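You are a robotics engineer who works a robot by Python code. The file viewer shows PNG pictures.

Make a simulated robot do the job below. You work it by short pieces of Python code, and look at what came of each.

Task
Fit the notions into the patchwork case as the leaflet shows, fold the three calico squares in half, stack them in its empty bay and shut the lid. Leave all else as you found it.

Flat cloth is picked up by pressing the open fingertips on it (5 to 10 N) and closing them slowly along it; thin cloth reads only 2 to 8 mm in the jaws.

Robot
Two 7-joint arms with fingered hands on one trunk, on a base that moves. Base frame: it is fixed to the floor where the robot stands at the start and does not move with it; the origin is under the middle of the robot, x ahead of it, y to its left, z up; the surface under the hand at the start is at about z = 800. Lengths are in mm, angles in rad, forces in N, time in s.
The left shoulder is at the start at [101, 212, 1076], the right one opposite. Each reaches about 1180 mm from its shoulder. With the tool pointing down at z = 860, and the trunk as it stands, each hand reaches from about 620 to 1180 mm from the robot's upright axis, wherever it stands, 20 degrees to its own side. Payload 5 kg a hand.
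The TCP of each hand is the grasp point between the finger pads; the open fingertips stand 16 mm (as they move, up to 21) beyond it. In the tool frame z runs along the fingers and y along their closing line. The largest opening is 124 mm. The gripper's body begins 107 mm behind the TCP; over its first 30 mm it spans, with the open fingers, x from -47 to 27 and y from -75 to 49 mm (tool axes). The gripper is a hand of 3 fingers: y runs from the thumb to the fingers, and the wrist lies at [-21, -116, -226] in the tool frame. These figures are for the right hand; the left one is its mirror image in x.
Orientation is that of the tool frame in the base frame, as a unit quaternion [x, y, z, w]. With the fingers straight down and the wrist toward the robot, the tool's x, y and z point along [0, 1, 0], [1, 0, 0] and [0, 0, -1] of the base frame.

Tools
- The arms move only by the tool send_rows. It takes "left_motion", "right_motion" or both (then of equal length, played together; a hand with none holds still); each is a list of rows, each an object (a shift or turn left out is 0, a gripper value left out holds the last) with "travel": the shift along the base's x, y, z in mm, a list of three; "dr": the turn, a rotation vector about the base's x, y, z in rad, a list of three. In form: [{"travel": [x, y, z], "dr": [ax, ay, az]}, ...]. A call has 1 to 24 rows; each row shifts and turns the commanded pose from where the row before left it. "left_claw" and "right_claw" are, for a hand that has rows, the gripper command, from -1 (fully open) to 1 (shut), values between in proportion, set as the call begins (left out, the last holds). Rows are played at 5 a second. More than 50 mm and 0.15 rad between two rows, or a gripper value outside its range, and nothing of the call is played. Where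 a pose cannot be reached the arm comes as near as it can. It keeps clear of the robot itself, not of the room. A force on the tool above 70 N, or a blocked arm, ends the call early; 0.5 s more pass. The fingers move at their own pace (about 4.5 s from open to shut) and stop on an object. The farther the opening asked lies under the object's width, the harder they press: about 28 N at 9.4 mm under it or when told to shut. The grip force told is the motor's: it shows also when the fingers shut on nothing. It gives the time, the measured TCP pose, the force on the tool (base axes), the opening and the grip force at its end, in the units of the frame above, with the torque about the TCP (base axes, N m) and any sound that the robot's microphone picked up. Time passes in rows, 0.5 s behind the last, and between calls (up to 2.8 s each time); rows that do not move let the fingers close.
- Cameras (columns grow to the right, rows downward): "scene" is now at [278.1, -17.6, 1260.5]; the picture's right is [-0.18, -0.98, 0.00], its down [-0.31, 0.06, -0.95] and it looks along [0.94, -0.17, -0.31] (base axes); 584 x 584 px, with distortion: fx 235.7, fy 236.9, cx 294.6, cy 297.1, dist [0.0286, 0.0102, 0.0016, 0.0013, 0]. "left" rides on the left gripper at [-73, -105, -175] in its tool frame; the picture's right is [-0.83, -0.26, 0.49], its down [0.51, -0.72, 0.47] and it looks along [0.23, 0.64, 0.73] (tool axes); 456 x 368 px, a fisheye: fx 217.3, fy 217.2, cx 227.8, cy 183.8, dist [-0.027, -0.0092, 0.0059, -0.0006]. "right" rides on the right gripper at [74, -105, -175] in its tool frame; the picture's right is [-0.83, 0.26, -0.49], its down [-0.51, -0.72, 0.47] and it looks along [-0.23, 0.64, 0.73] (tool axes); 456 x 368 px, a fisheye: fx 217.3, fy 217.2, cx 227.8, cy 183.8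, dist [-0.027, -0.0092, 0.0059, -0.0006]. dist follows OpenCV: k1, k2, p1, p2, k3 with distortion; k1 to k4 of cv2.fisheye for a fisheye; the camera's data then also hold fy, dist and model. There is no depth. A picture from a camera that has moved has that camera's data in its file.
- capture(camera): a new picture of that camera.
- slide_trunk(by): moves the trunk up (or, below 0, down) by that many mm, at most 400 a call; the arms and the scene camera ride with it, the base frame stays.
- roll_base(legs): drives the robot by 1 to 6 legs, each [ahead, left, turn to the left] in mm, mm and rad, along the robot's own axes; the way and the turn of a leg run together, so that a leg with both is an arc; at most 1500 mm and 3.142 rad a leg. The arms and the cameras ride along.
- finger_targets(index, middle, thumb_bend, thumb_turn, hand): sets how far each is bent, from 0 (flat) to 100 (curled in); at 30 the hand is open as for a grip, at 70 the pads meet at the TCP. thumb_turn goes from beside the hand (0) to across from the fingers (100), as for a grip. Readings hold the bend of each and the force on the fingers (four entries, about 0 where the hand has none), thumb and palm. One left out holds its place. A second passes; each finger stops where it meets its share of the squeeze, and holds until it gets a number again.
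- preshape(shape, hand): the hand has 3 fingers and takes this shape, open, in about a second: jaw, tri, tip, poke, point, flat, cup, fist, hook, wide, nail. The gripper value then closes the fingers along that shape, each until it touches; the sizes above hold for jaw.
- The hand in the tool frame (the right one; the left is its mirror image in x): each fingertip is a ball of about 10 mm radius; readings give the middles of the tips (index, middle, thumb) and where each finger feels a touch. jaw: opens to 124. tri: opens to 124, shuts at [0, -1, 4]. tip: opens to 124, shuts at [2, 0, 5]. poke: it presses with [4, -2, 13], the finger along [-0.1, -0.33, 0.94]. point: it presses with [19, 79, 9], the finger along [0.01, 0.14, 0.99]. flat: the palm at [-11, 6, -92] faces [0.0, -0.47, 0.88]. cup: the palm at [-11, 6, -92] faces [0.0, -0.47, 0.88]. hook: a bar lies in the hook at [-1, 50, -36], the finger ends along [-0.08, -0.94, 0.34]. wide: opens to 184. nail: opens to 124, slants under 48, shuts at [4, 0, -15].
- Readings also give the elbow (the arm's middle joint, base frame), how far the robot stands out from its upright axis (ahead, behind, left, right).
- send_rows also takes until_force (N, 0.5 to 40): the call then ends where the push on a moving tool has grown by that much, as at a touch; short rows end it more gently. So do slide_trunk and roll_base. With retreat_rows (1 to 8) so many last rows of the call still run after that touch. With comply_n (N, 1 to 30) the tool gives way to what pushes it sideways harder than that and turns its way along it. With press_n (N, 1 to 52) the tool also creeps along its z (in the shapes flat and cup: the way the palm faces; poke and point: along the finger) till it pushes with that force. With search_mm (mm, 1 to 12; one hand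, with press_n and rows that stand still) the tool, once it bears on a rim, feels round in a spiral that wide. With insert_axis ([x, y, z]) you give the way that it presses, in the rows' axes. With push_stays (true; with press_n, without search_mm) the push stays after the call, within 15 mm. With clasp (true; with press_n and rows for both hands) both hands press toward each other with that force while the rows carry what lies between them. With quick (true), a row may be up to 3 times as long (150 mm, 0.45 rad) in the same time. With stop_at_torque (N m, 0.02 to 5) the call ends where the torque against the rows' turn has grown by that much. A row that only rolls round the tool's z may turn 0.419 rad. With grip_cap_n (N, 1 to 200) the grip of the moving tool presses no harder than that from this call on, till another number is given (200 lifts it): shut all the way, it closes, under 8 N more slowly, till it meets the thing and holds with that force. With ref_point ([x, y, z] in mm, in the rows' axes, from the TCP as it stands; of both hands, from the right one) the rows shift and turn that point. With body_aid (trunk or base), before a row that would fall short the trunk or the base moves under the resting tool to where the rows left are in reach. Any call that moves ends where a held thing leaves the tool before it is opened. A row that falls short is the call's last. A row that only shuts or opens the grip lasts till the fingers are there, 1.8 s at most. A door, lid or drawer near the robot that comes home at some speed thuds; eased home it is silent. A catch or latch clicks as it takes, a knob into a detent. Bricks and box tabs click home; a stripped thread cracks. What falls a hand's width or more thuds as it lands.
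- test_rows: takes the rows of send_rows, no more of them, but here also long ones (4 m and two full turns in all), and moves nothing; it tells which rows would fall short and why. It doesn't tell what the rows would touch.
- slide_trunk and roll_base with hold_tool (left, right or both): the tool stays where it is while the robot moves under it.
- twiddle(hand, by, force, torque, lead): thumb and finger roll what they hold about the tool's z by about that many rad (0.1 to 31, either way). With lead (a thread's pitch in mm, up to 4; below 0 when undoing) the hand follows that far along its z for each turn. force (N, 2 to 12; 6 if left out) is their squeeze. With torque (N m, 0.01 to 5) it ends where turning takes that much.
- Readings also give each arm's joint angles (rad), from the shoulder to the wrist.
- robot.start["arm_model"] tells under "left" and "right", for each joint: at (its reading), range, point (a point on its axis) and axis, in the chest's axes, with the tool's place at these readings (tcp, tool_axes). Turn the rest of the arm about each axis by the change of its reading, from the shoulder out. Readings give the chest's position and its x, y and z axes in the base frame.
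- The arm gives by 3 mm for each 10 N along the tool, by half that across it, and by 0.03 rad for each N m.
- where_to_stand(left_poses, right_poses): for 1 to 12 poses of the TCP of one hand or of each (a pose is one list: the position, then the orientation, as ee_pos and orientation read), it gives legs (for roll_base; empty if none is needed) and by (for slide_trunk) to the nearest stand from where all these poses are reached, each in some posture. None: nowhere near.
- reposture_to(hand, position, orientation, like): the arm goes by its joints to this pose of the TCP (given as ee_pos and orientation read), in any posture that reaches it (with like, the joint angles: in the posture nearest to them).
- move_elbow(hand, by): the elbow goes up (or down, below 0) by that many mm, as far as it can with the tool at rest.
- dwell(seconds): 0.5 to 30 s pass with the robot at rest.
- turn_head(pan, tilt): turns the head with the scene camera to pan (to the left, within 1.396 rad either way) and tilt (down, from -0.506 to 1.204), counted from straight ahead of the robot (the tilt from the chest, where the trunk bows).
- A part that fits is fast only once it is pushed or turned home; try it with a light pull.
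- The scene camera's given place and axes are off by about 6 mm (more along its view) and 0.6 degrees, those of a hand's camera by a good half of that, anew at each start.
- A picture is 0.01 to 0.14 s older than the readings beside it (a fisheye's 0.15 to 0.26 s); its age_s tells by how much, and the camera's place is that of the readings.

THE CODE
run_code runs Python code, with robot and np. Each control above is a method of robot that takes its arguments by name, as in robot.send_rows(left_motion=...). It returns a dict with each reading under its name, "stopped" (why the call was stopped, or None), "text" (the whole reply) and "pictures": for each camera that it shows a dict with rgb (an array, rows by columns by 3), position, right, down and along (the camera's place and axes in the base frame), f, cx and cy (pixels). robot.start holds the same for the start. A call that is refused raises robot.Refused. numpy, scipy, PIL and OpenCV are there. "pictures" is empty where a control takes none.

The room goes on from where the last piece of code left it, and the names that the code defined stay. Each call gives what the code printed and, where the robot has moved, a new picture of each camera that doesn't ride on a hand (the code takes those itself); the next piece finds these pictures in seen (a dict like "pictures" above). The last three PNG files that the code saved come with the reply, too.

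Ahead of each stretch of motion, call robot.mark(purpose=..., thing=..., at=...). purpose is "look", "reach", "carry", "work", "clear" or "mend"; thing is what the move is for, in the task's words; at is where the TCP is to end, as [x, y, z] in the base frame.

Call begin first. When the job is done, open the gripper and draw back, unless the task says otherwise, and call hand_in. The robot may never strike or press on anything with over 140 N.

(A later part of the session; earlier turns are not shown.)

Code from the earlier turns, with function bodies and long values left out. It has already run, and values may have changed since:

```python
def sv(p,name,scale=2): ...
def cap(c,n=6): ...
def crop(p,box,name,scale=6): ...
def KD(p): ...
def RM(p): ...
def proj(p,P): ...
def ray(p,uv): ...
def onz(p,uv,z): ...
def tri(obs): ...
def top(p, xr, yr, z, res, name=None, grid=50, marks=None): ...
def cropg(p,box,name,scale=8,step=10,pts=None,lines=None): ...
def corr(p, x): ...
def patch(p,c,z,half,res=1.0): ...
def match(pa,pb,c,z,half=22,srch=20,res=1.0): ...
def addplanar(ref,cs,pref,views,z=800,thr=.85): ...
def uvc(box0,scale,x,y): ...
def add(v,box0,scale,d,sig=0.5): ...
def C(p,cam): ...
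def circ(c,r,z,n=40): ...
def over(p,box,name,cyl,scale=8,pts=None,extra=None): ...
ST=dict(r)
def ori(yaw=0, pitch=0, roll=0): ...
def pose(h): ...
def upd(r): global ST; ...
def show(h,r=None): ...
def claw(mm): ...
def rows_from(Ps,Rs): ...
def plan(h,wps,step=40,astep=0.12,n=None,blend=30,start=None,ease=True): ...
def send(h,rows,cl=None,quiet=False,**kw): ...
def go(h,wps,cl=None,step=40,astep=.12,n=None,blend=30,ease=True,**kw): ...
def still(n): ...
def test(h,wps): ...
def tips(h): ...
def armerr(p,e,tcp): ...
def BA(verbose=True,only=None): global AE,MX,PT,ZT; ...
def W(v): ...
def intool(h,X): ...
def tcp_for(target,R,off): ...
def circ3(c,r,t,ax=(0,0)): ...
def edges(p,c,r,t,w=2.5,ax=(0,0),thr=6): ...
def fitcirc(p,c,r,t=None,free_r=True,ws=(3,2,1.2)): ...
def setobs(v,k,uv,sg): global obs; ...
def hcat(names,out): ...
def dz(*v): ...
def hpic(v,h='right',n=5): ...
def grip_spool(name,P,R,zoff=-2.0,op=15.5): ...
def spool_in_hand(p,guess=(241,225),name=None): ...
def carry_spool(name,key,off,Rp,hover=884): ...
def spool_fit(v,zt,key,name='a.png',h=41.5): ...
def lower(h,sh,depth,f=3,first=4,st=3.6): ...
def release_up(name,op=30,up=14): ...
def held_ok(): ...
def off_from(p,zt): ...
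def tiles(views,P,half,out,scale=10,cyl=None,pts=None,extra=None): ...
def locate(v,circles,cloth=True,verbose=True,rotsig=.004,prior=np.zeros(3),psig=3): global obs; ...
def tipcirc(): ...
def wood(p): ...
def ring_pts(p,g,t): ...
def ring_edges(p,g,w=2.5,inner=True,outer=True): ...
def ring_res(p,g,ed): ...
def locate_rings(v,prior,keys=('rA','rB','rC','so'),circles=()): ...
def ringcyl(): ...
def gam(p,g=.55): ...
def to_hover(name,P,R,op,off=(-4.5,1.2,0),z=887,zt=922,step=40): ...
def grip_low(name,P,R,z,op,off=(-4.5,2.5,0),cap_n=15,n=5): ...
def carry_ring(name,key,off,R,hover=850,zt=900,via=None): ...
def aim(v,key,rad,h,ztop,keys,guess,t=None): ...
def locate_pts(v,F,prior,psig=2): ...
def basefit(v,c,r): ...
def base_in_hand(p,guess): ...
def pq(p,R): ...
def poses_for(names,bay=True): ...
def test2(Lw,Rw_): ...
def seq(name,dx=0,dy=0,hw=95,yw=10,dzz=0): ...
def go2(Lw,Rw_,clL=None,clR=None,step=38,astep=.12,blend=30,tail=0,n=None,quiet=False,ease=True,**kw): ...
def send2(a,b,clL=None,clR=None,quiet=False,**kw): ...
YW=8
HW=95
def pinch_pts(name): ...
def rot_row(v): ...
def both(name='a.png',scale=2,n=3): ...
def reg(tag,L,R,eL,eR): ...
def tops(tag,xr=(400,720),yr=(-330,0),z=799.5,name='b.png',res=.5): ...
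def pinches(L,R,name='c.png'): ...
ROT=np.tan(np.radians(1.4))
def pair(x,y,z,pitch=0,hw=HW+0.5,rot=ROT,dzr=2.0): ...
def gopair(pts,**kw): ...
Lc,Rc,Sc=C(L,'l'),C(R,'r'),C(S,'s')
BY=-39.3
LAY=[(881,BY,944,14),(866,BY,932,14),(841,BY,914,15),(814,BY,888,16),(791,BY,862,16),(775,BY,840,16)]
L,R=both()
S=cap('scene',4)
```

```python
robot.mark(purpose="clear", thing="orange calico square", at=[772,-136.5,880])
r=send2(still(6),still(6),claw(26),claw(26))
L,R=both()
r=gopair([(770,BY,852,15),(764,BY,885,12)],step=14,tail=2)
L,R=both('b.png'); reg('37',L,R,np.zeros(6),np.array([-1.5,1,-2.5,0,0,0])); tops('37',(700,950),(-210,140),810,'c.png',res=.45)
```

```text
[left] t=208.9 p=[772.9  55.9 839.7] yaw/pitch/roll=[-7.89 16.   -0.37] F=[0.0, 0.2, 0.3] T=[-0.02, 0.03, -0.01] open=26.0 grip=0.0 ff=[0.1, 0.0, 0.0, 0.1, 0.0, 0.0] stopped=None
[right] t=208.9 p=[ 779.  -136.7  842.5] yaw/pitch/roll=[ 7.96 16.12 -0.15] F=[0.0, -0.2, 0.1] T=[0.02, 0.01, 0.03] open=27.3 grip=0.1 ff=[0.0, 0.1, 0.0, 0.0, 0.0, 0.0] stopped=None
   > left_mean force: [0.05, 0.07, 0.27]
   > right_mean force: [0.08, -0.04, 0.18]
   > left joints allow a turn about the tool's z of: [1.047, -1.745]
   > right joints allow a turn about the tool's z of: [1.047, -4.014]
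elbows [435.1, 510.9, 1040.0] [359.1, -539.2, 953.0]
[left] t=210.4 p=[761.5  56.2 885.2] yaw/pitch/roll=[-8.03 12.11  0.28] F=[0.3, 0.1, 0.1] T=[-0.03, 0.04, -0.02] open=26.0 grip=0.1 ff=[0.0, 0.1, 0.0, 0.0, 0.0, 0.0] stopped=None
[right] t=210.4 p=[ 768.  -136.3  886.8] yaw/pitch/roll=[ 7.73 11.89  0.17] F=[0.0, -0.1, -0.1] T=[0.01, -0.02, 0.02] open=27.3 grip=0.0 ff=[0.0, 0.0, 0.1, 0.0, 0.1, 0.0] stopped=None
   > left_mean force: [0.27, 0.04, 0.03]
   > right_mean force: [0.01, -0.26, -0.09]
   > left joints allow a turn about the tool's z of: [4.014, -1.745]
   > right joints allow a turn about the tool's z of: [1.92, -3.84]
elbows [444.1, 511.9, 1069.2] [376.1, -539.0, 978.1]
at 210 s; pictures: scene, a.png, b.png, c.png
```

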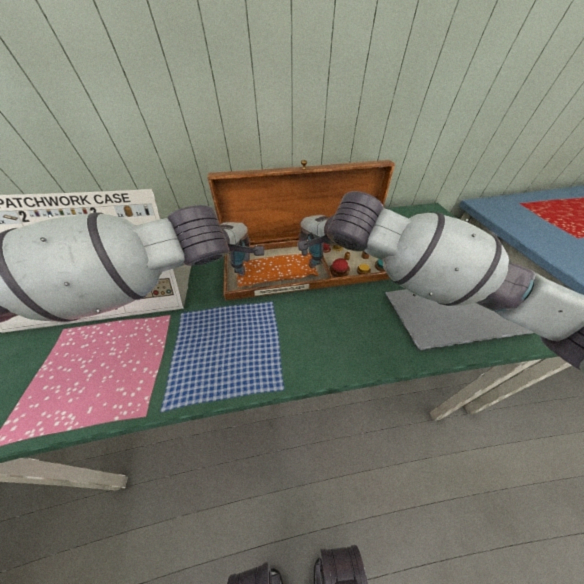

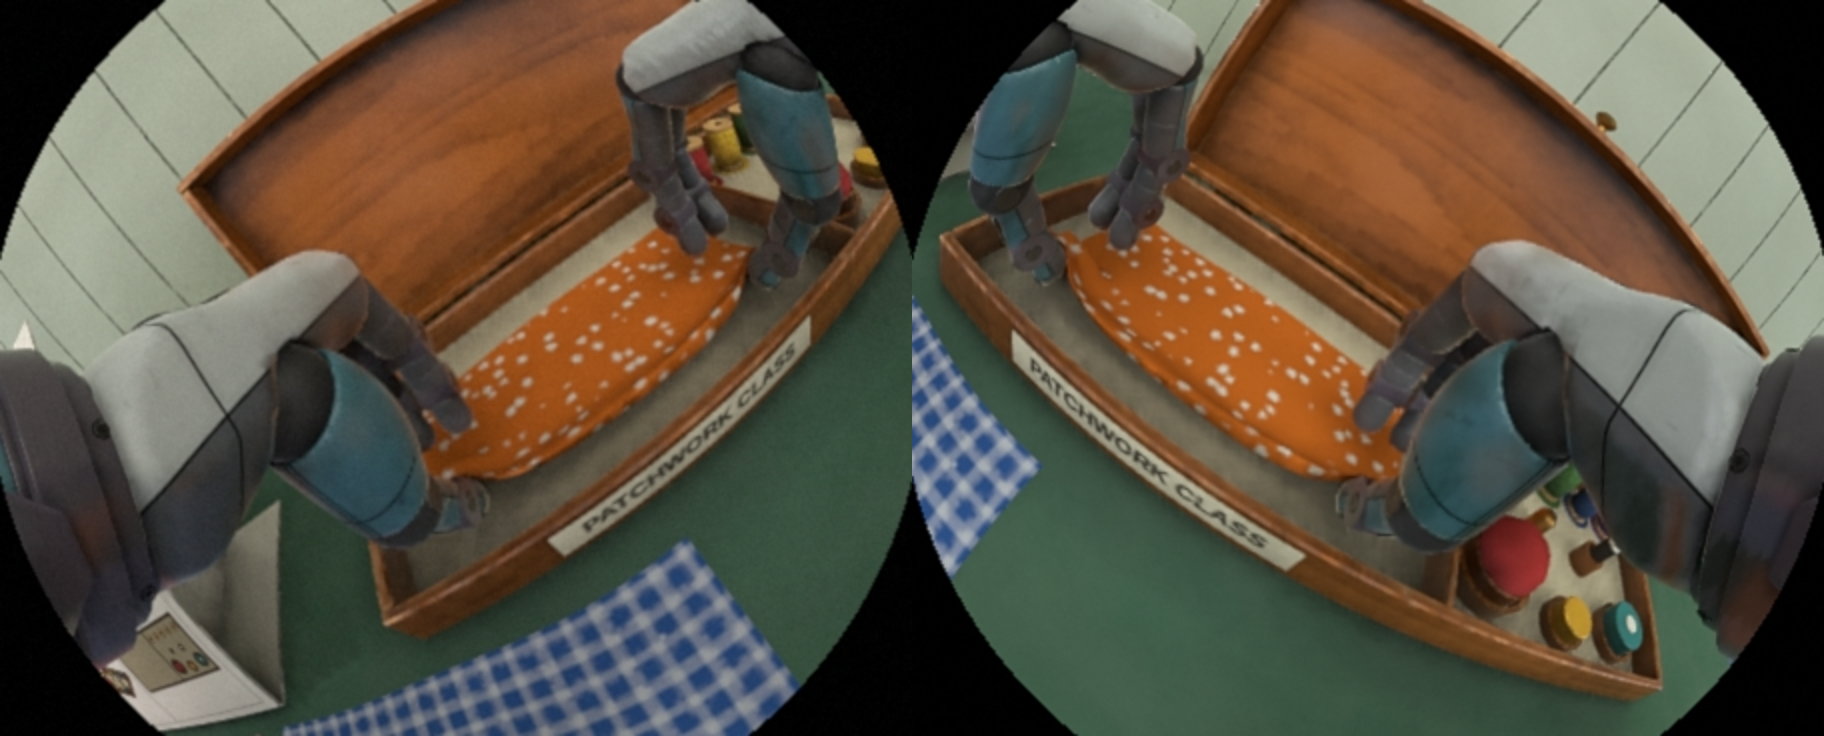

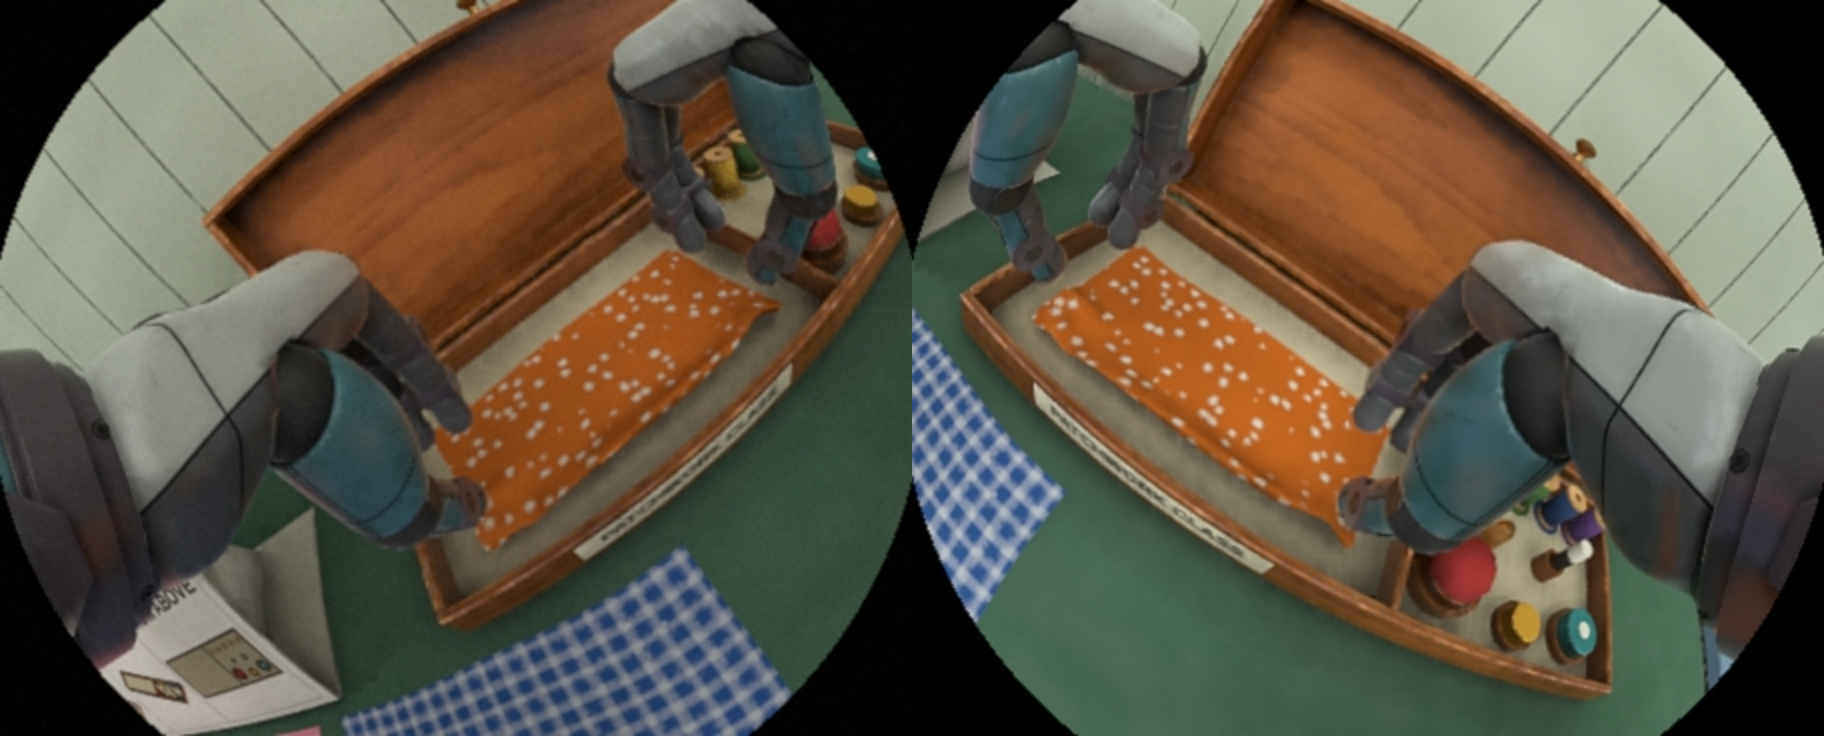

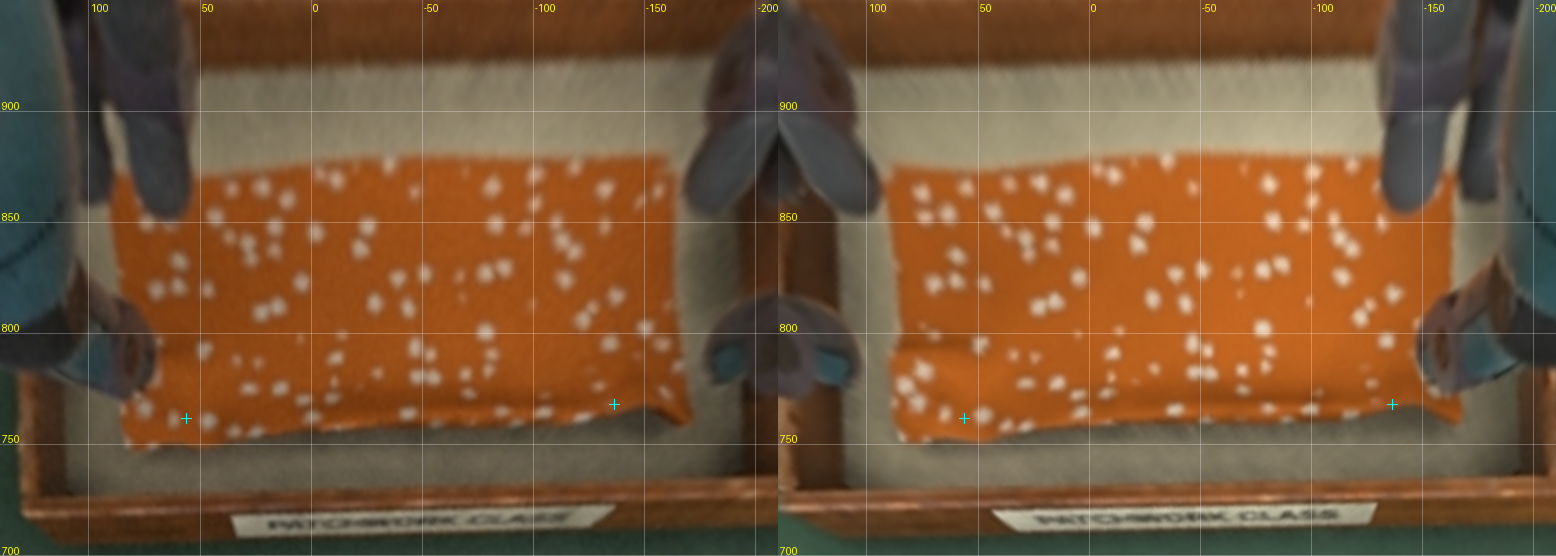

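```python
cropg(cap('left',8),(315,110,400,175),'/tmp/a.bmp',8); cropg(cap('right',8),(50,110,135,175),'/tmp/b.bmp',8); hcat(['/tmp/a.bmp','/tmp/b.bmp'],'a.png')
PL,PR=pinch_pts('blue'); print(PL,PR)
PL=PL+[0.5,0]; PR=PR+[1.5,-1.5]
RL,RR=ori(-YW,0.3),ori(YW,0.3)
robot.mark(purpose="reach", thing="blue calico square", at=[PR[0],PR[1],820])
go2([((690,110,895),ori(-YW,8)),((PL[0]+8,PL[1]-5,868),RL),((PL[0],PL[1],840),RL)],[((695,-82,895),ori(YW,8)),((PR[0]+8,PR[1]-5,868),RR),((PR[0],PR[1],840),RR)],claw(44),claw(44),step=32,blend=40,tail=2)
hpic('L38','left'); hpic('R38'); AE['L38']=np.zeros(6); AE['R38']=np.array([-1.5,1.5,-2.5,0,0,0])
tops('38',(400,720),(-50,280),name='b.png')
```

```text
[554.5  205.74] [557.5   15.76]
[left] t=213.1 p=[554.7 205.7 840.1] yaw/pitch/roll=[-8.03  0.33 -0.14] F=[0.1, 0.1, -0.3] T=[-0.04, -0.01, -0.01] open=41.6 grip=0.1 ff=[0.0, 0.0, 0.0, 0.0, 0.0, 0.0] stopped=None
[right] t=213.1 p=[559.   14.3 839.9] yaw/pitch/roll=[ 7.87  0.47 -0.2 ] F=[0.1, 0.0, 0.2] T=[-0.01, 0.03, 0.02] open=43.9 grip=0.1 ff=[0.1, 0.0, 0.1, 0.1, 0.0, 0.0] stopped=None
   > left_mean force: [0.15, 0.08, -0.37]
   > right_mean force: [0.07, -0.14, 0.08]
   > left joints allow a turn about the tool's z of: [4.189, -1.571]
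   > right joints allow a turn about the tool's z of: [1.396, -4.538]
elbows [267.0, 648.9, 1098.9] [419.1, -438.1, 913.1]
at 213 s; pictures: scene, a.png, b.png
```

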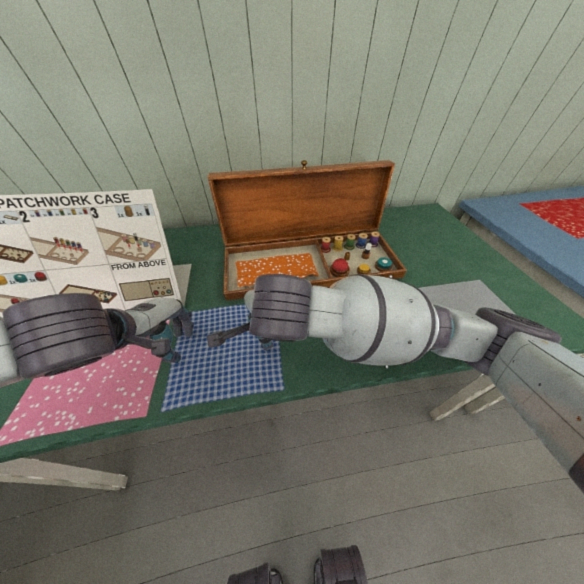

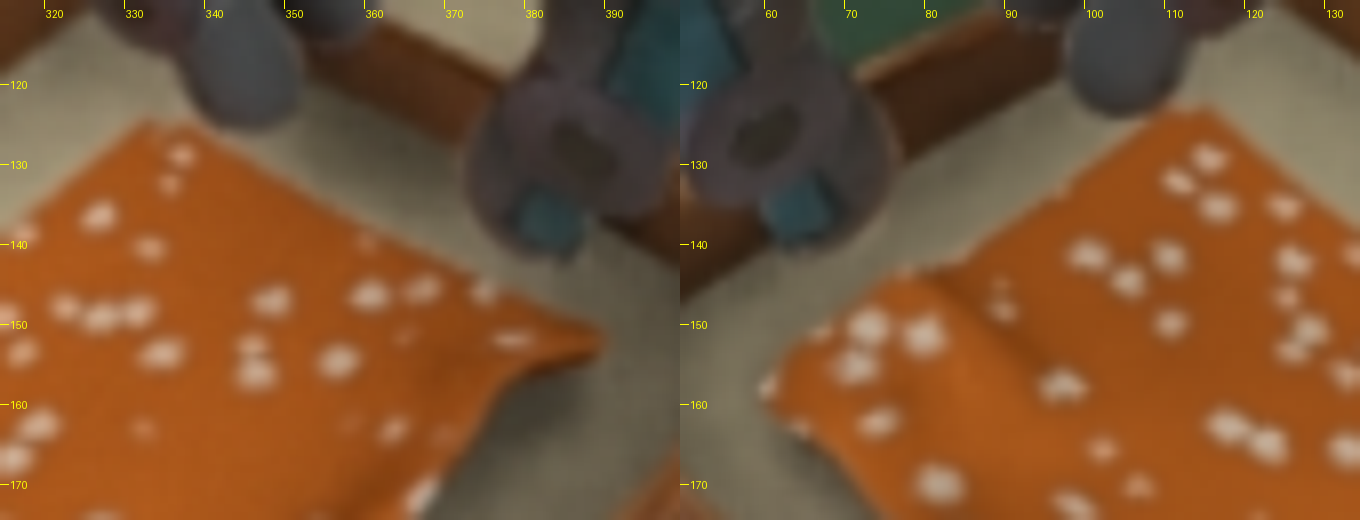

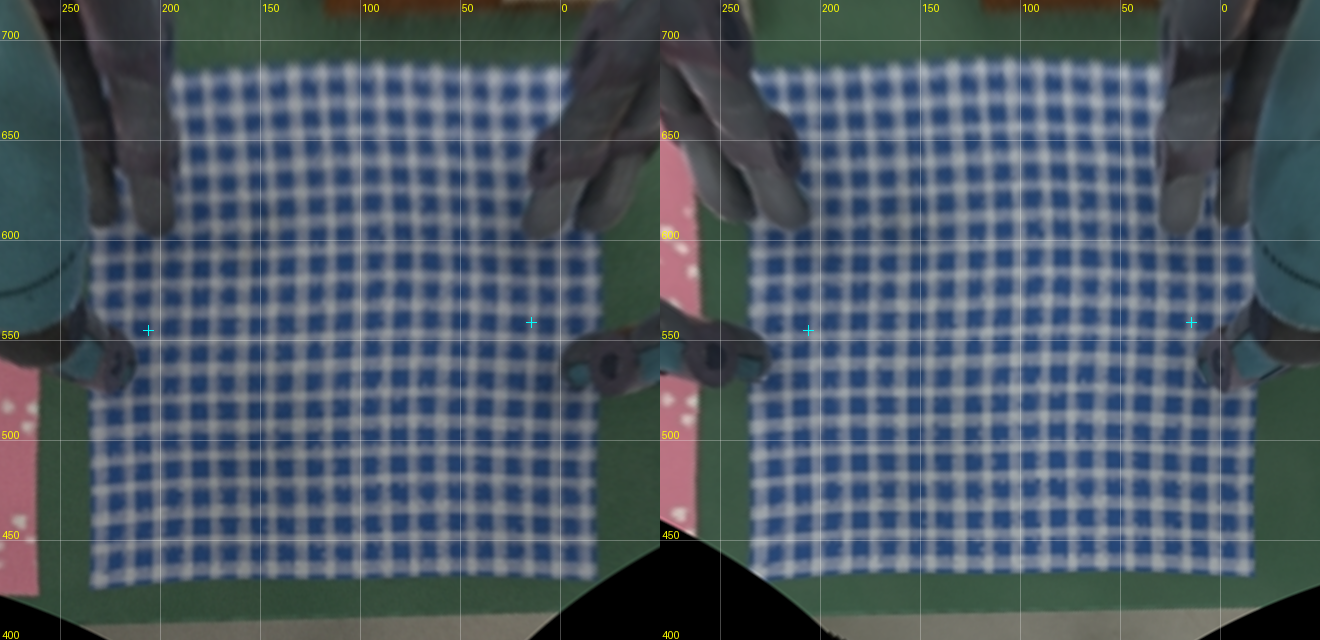

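```python
robot.mark(purpose="reach", thing="blue calico square", at=[559.5,14.3,820])
r=upd(robot.move_elbow(hand='right',by=130)); print(ST['right_elbow'],ST['right_joint angles'])
go2([((556,205.7,823),RL)],[((559.7,14.3,824.5),RR)],step=10,quiet=True)
robot.mark(purpose="work", thing="blue calico square", at=[559.5,14.3,820])
r=send2(still(5),still(5),press_n=8)
print(ST['left_fingertips'],ST['right_fingertips'])
```

```text
[470.0, -464.0, 1041.0] [1.796, 0.63, -1.527, 2.351, 0.621, -1.63, 1.517]
[left] t=217.1 p=[555.5 205.7 817.3] yaw/pitch/roll=[-8.11  0.26 -0.23] F=[0.0, -0.2, 7.9] T=[-0.04, 0.11, -0.03] open=44.2 grip=0.0 ff=[1.9, 0.0, 0.0, 0.0, 0.7, 0.0] stopped=None
[right] t=217.1 p=[559.8  14.7 820.8] yaw/pitch/roll=[8.03 0.73 0.03] F=[0.2, -1.2, 9.6] T=[0.1, 0.0, 0.02] open=43.4 grip=0.1 ff=[2.5, 0.0, 0.1, 0.1, 3.9, 0.1] stopped=None
   > left_mean force: [0.04, -0.07, 5.26]
   > left_touch: [[-14.4, 33.7, 16.2], -, [-5.2, -36.5, 16.0]]
   > right_mean force: [0.28, -0.56, 5.51]
   > right_touch: [[14.0, 32.4, 15.5], -, [4.6, -36.9, 15.8]]
   > left joints allow a turn about the tool's z of: [4.189, -1.571]
   > right joints allow a turn about the tool's z of: [1.396, -4.538]
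elbows [268.0, 648.0, 1092.0] [466.0, -465.0, 1028.0]
[[-8.6, 31.2, 4.6], [15.7, 32.6, 5.2], [-0.1, -32.7, 3.1]] [[8.2, 30.2, 4.9], [-15.1, 31.9, 5.2], [0.7, -32.4, 4.6]]
at 217 s; pictures: scene
```

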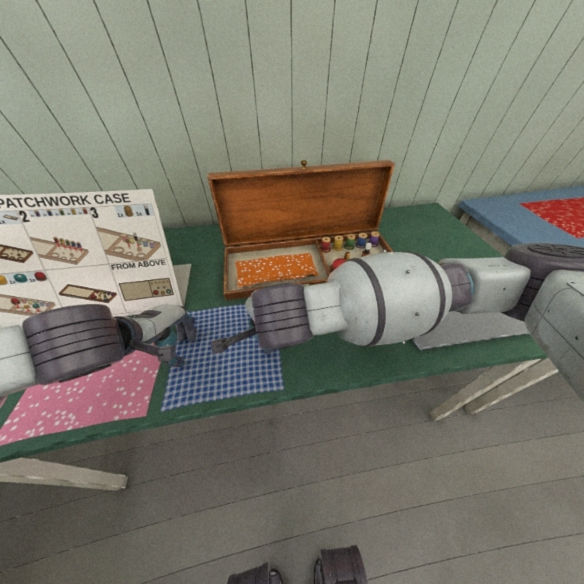

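```python
r=send2(still(10),still(10),1,1,press_n=7,grip_cap_n=25)
print(ST['left_fingertips'],ST['right_fingertips'])
L,R=cap('left',3),cap('right',3); pinches(L,R,'a.png')
if not r['stopped']:
    r=send2(dz(4,8,8,8)+still(2),dz(4,8,8,8)+still(2))
L,R=cap('left',3),cap('right',3); reg('39',L,R,AE['L38'],AE['R38'])
tops('39',(400,720),(-50,280)); pinches(L,R)
```

```text
[left] t=222.1 p=[555.5 205.6 816.3] yaw/pitch/roll=[-8.11  0.5  -0.13] F=[0.3, -0.9, 6.7] T=[-0.02, 0.04, -0.03] open=2.3 grip=25.2 ff=[0.1, 0.1, 0.1, 0.1, 0.0, 0.0] stopped=None
[right] t=222.1 p=[559.5  15.1 819.5] yaw/pitch/roll=[8.11 0.5  0.13] F=[-1.2, 0.2, 6.8] T=[0.07, -0.02, 0.02] open=0.0 grip=25.4 ff=[1.9, 0.1, 0.0, 0.1, 0.1, 0.0] stopped=None
   > left_mean force: [0.39, -0.83, 7.09]
   > right_mean force: [-1.22, 0.13, 6.68]
   > right_touch: [[12.4, 14.4, 15.2], -, -]
   > left joints allow a turn about the tool's z of: [4.189, -1.571]
   > right joints allow a turn about the tool's z of: [1.396, -4.538]
elbows [268.1, 648.1, 1090.9] [465.0, -465.1, 1026.1]
[[-7.7, 2.4, 2.2], [14.1, -1.5, 3.0], [-0.9, -10.6, 0.7]] [[8.9, 14.7, 3.3], [-16.8, 0.1, 3.4], [1.0, -2.1, 2.4]]
[left] t=223.3 p=[556.2 206.6 840.3] yaw/pitch/roll=[-8.03  0.41 -0.05] F=[-0.1, 0.3, -0.3] T=[-0.07, -0.03, -0.02] open=0.8 grip=24.6 ff=[0.0, 0.0, 0.0, 0.0, 0.0, 0.1] stopped=stopped in row 5 (left hand): the held thing left the tool; the commanded pose is now the measured one
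[right] t=223.3 p=[559.4  14.4 843.7] yaw/pitch/roll=[8.03 0.41 0.05] F=[0.0, -0.1, 0.0] T=[0.01, -0.01, 0.01] open=0.0 grip=25.1 ff=[0.0, 0.0, 0.1, 0.1, 0.1, 0.0] stopped=stopped in row 5 (left hand): the held thing left the tool; the commanded pose is now the measured one
   > left joints allow a turn about the tool's z of: [4.189, -1.571]
   > right joints allow a turn about the tool's z of: [1.396, -4.538]
   > stopped in row 5 (left hand): the held thing left the tool; the commanded pose is now the measured one
elbows [267.1, 649.0, 1099.1] [468.9, -465.0, 1036.0]
at 224 s; pictures: scene, a.png, b.png, c.png
```

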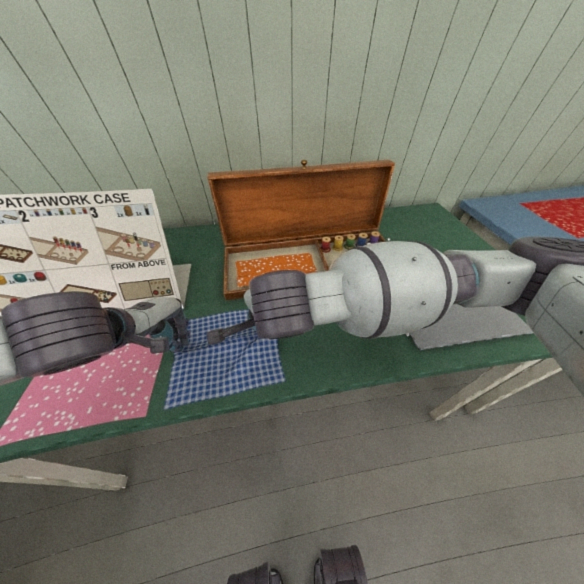

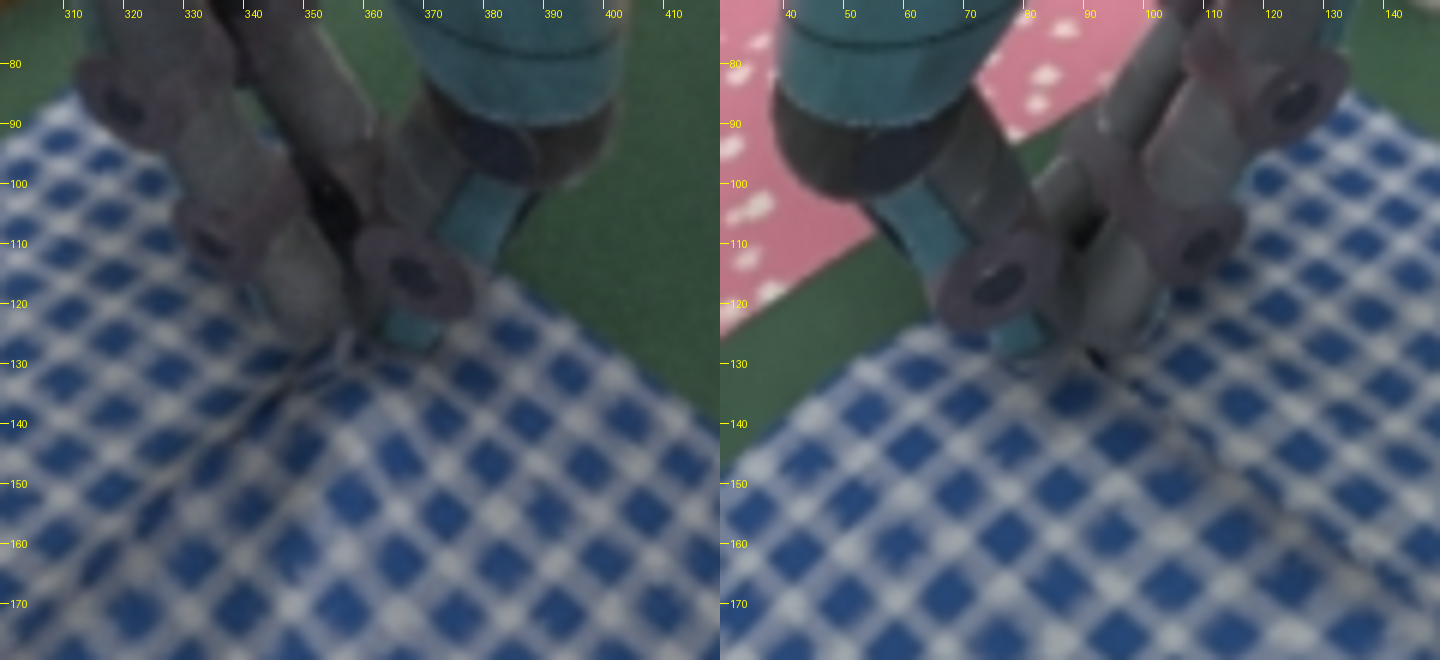

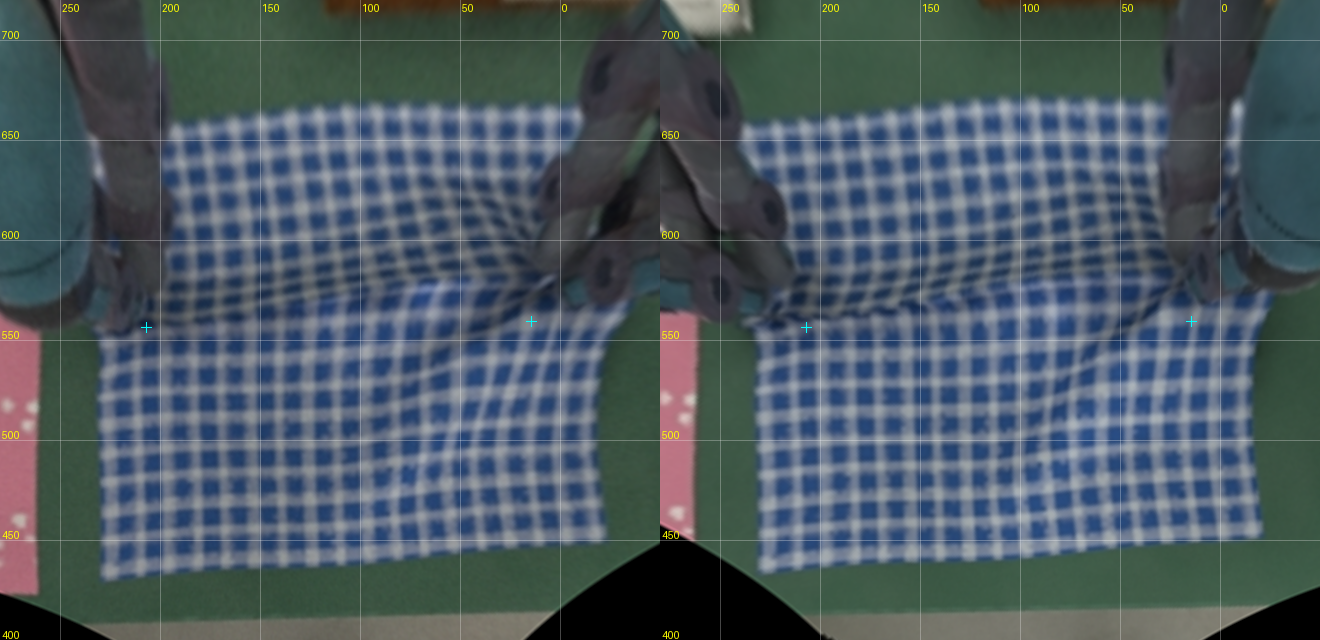

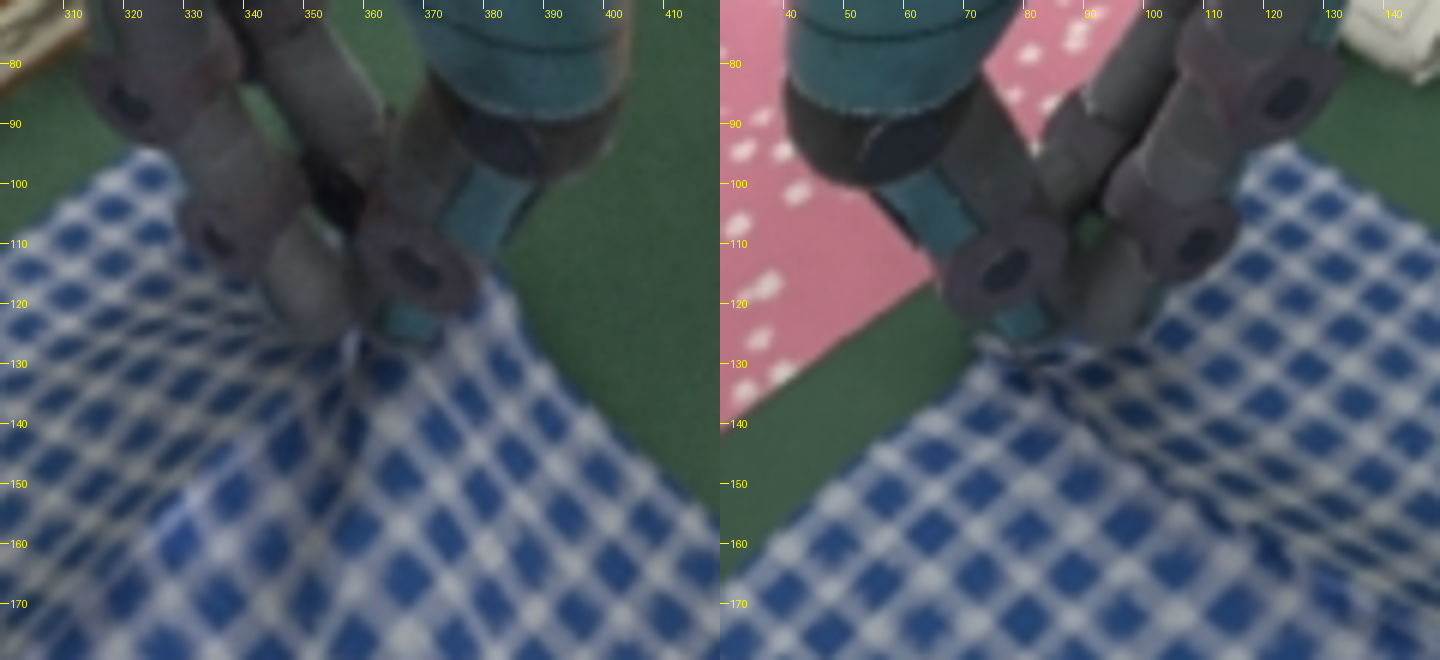

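```python
robot.mark(purpose="mend", thing="blue calico square", at=[538,204,818])
send('left',plan('left',[((539,204,838),RL)],n=3)+still(5),cl=claw(42),quiet=True)
L,R=cap('left',3),cap('right',3); pinches(L,R,'a.png')
go('left',[((538,204,821),RL)],step=8,quiet=True)
r=send('left',still(4),press_n=4.5)
r=send('left',still(10),cl=1,press_n=4.5,grip_cap_n=25); print(ST['left_fingertips'])
L,R=cap('left',3),cap('right',3); reg('40',L,R,AE['L38'],AE['R38'])
tops('40',(400,720),(-50,280)); pinches(L,R)
```

```text
[left] t=227.7 p=[537.3 204.2 817.3] yaw/pitch/roll=[-8.03  0.33 -0.14] F=[-0.4, 0.7, 7.9] T=[0.01, 0.21, 0.01] open=43.4 grip=0.0 ff=[0.4, 0.1, 0.0, 0.0, 3.2, 0.1] stopped=None
   > left_mean force: [-0.03, 0.21, 1.48]
   > left_touch: [[-13.4, 30.8, 15.9], -, [-5.4, -37.1, 15.9]]
   > right_mean force: [0.02, -0.1, -0.06]
   > left joints allow a turn about the tool's z of: [4.363, -1.047]
[left] t=232.7 p=[538.  203.2 817.7] yaw/pitch/roll=[-8.03  0.48  0.03] F=[0.6, -1.6, 4.5] T=[0.02, -0.02, 0.0] open=0.0 grip=25.2 ff=[0.0, 0.1, 0.1, 0.1, 0.0, 0.0] stopped=None
   > left_mean force: [0.62, -1.66, 4.48]
   > right_mean force: [-0.07, 0.33, -0.11]
   > left joints allow a turn about the tool's z of: [4.363, -1.047]
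[[-7.3, 13.2, 3.0], [16.6, 3.1, 4.0], [-1.1, -6.0, 3.1]]
at 233 s; pictures: scene, a.png, b.png, c.png
```

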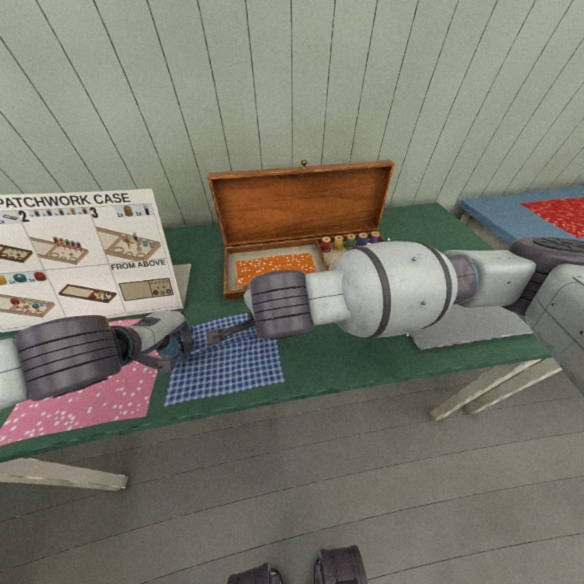

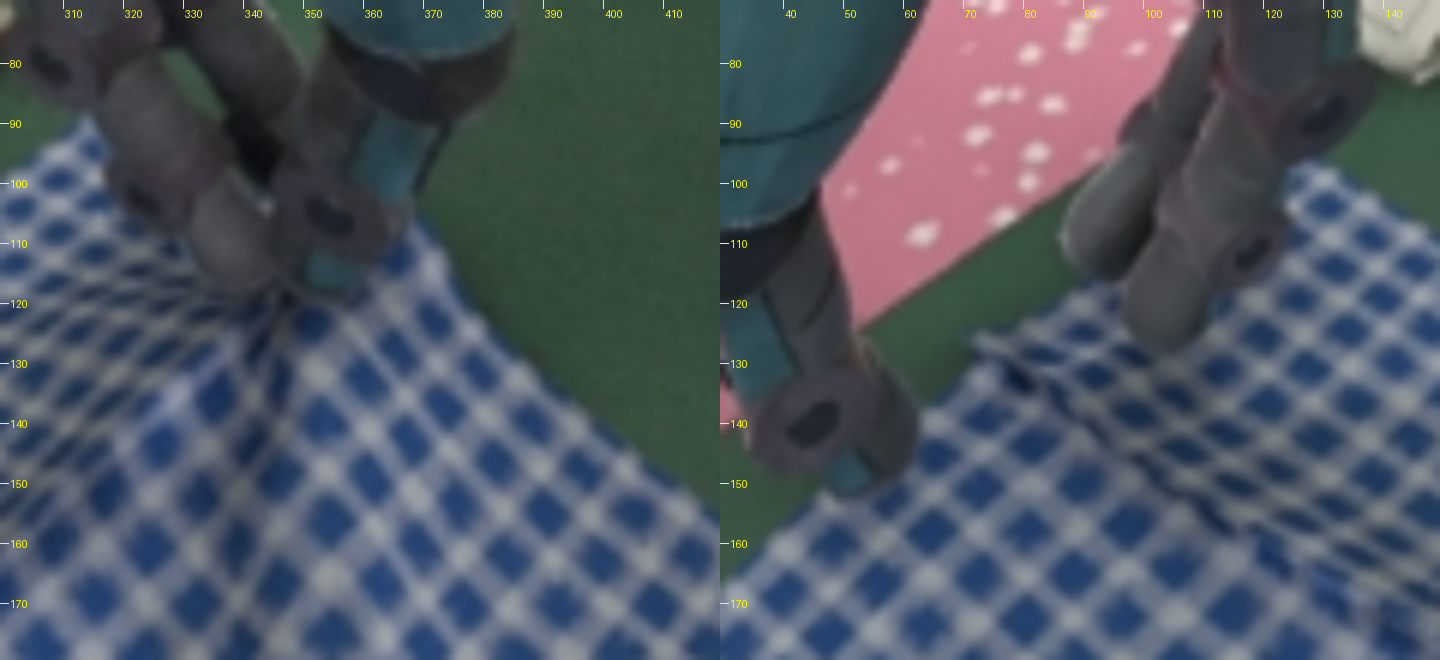

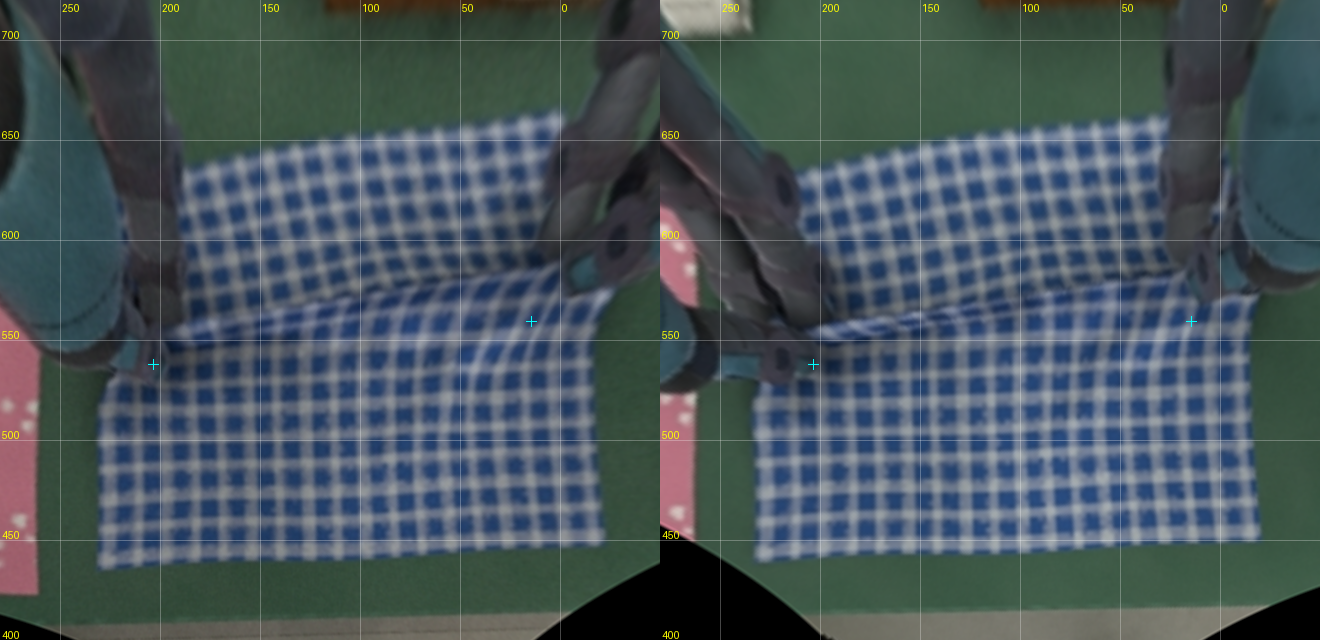

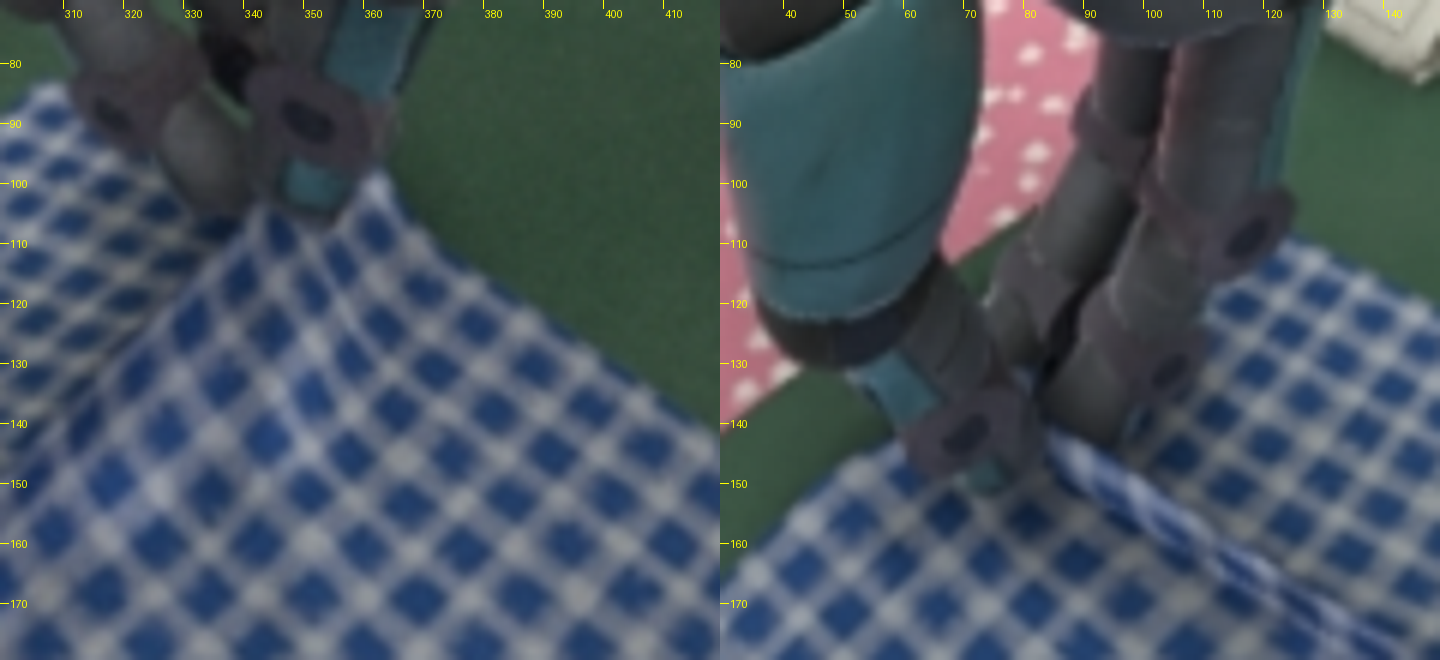

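```python
show('left'); show('right')
```

```text
[left] t=232.7 p=[538.  203.2 817.7] yaw/pitch/roll=[-8.03  0.48  0.03] F=[0.6, -1.6, 4.5] T=[0.02, -0.02, 0.0] open=0.0 grip=25.2 ff=[0.0, 0.1, 0.1, 0.1, 0.0, 0.0] stopped=None
[right] t=232.7 p=[559.2  14.3 844.1] yaw/pitch/roll=[8.03 0.41 0.05] F=[-0.1, 0.3, -0.1] T=[0.03, -0.01, 0.02] open=0.0 grip=24.8 ff=[0.0, 0.0, 0.0, 0.0, 0.1, 0.0] stopped=None
at 233 s; pictures: none, as the robot has not moved
```

```python
robot.mark(purpose='carry',thing='blue calico square',at=[550,205,843])
r=send('left',[{'travel':[2,0.5,8]},{'travel':[5,0.7,9]},{'travel':[5,0.6,8]}]+still(2))
L,R=both('a.png')
reg('43',L,R,AE['L38'],AE['R38'])
tops('43',(400,720),(-50,280),name='b.png'); pinches(L,R,'c.png')
```

```text
[left] t=233.8 p=[549.9 205.4 840.2] yaw/pitch/roll=[-8.03  0.33 -0.14] F=[-0.2, -0.8, -0.3] T=[-0.05, -0.04, -0.01] open=0.0 grip=24.6 ff=[0.0, 0.0, 0.1, 0.0, 0.0, 0.0] stopped=None
   > left_mean force: [0.0, -0.97, -0.25]
   > right_mean force: [-0.07, 0.76, 0.01]
   > left joints allow a turn about the tool's z of: [4.189, -1.571]
at 235 s; pictures: scene, a.png, b.png, c.png
```

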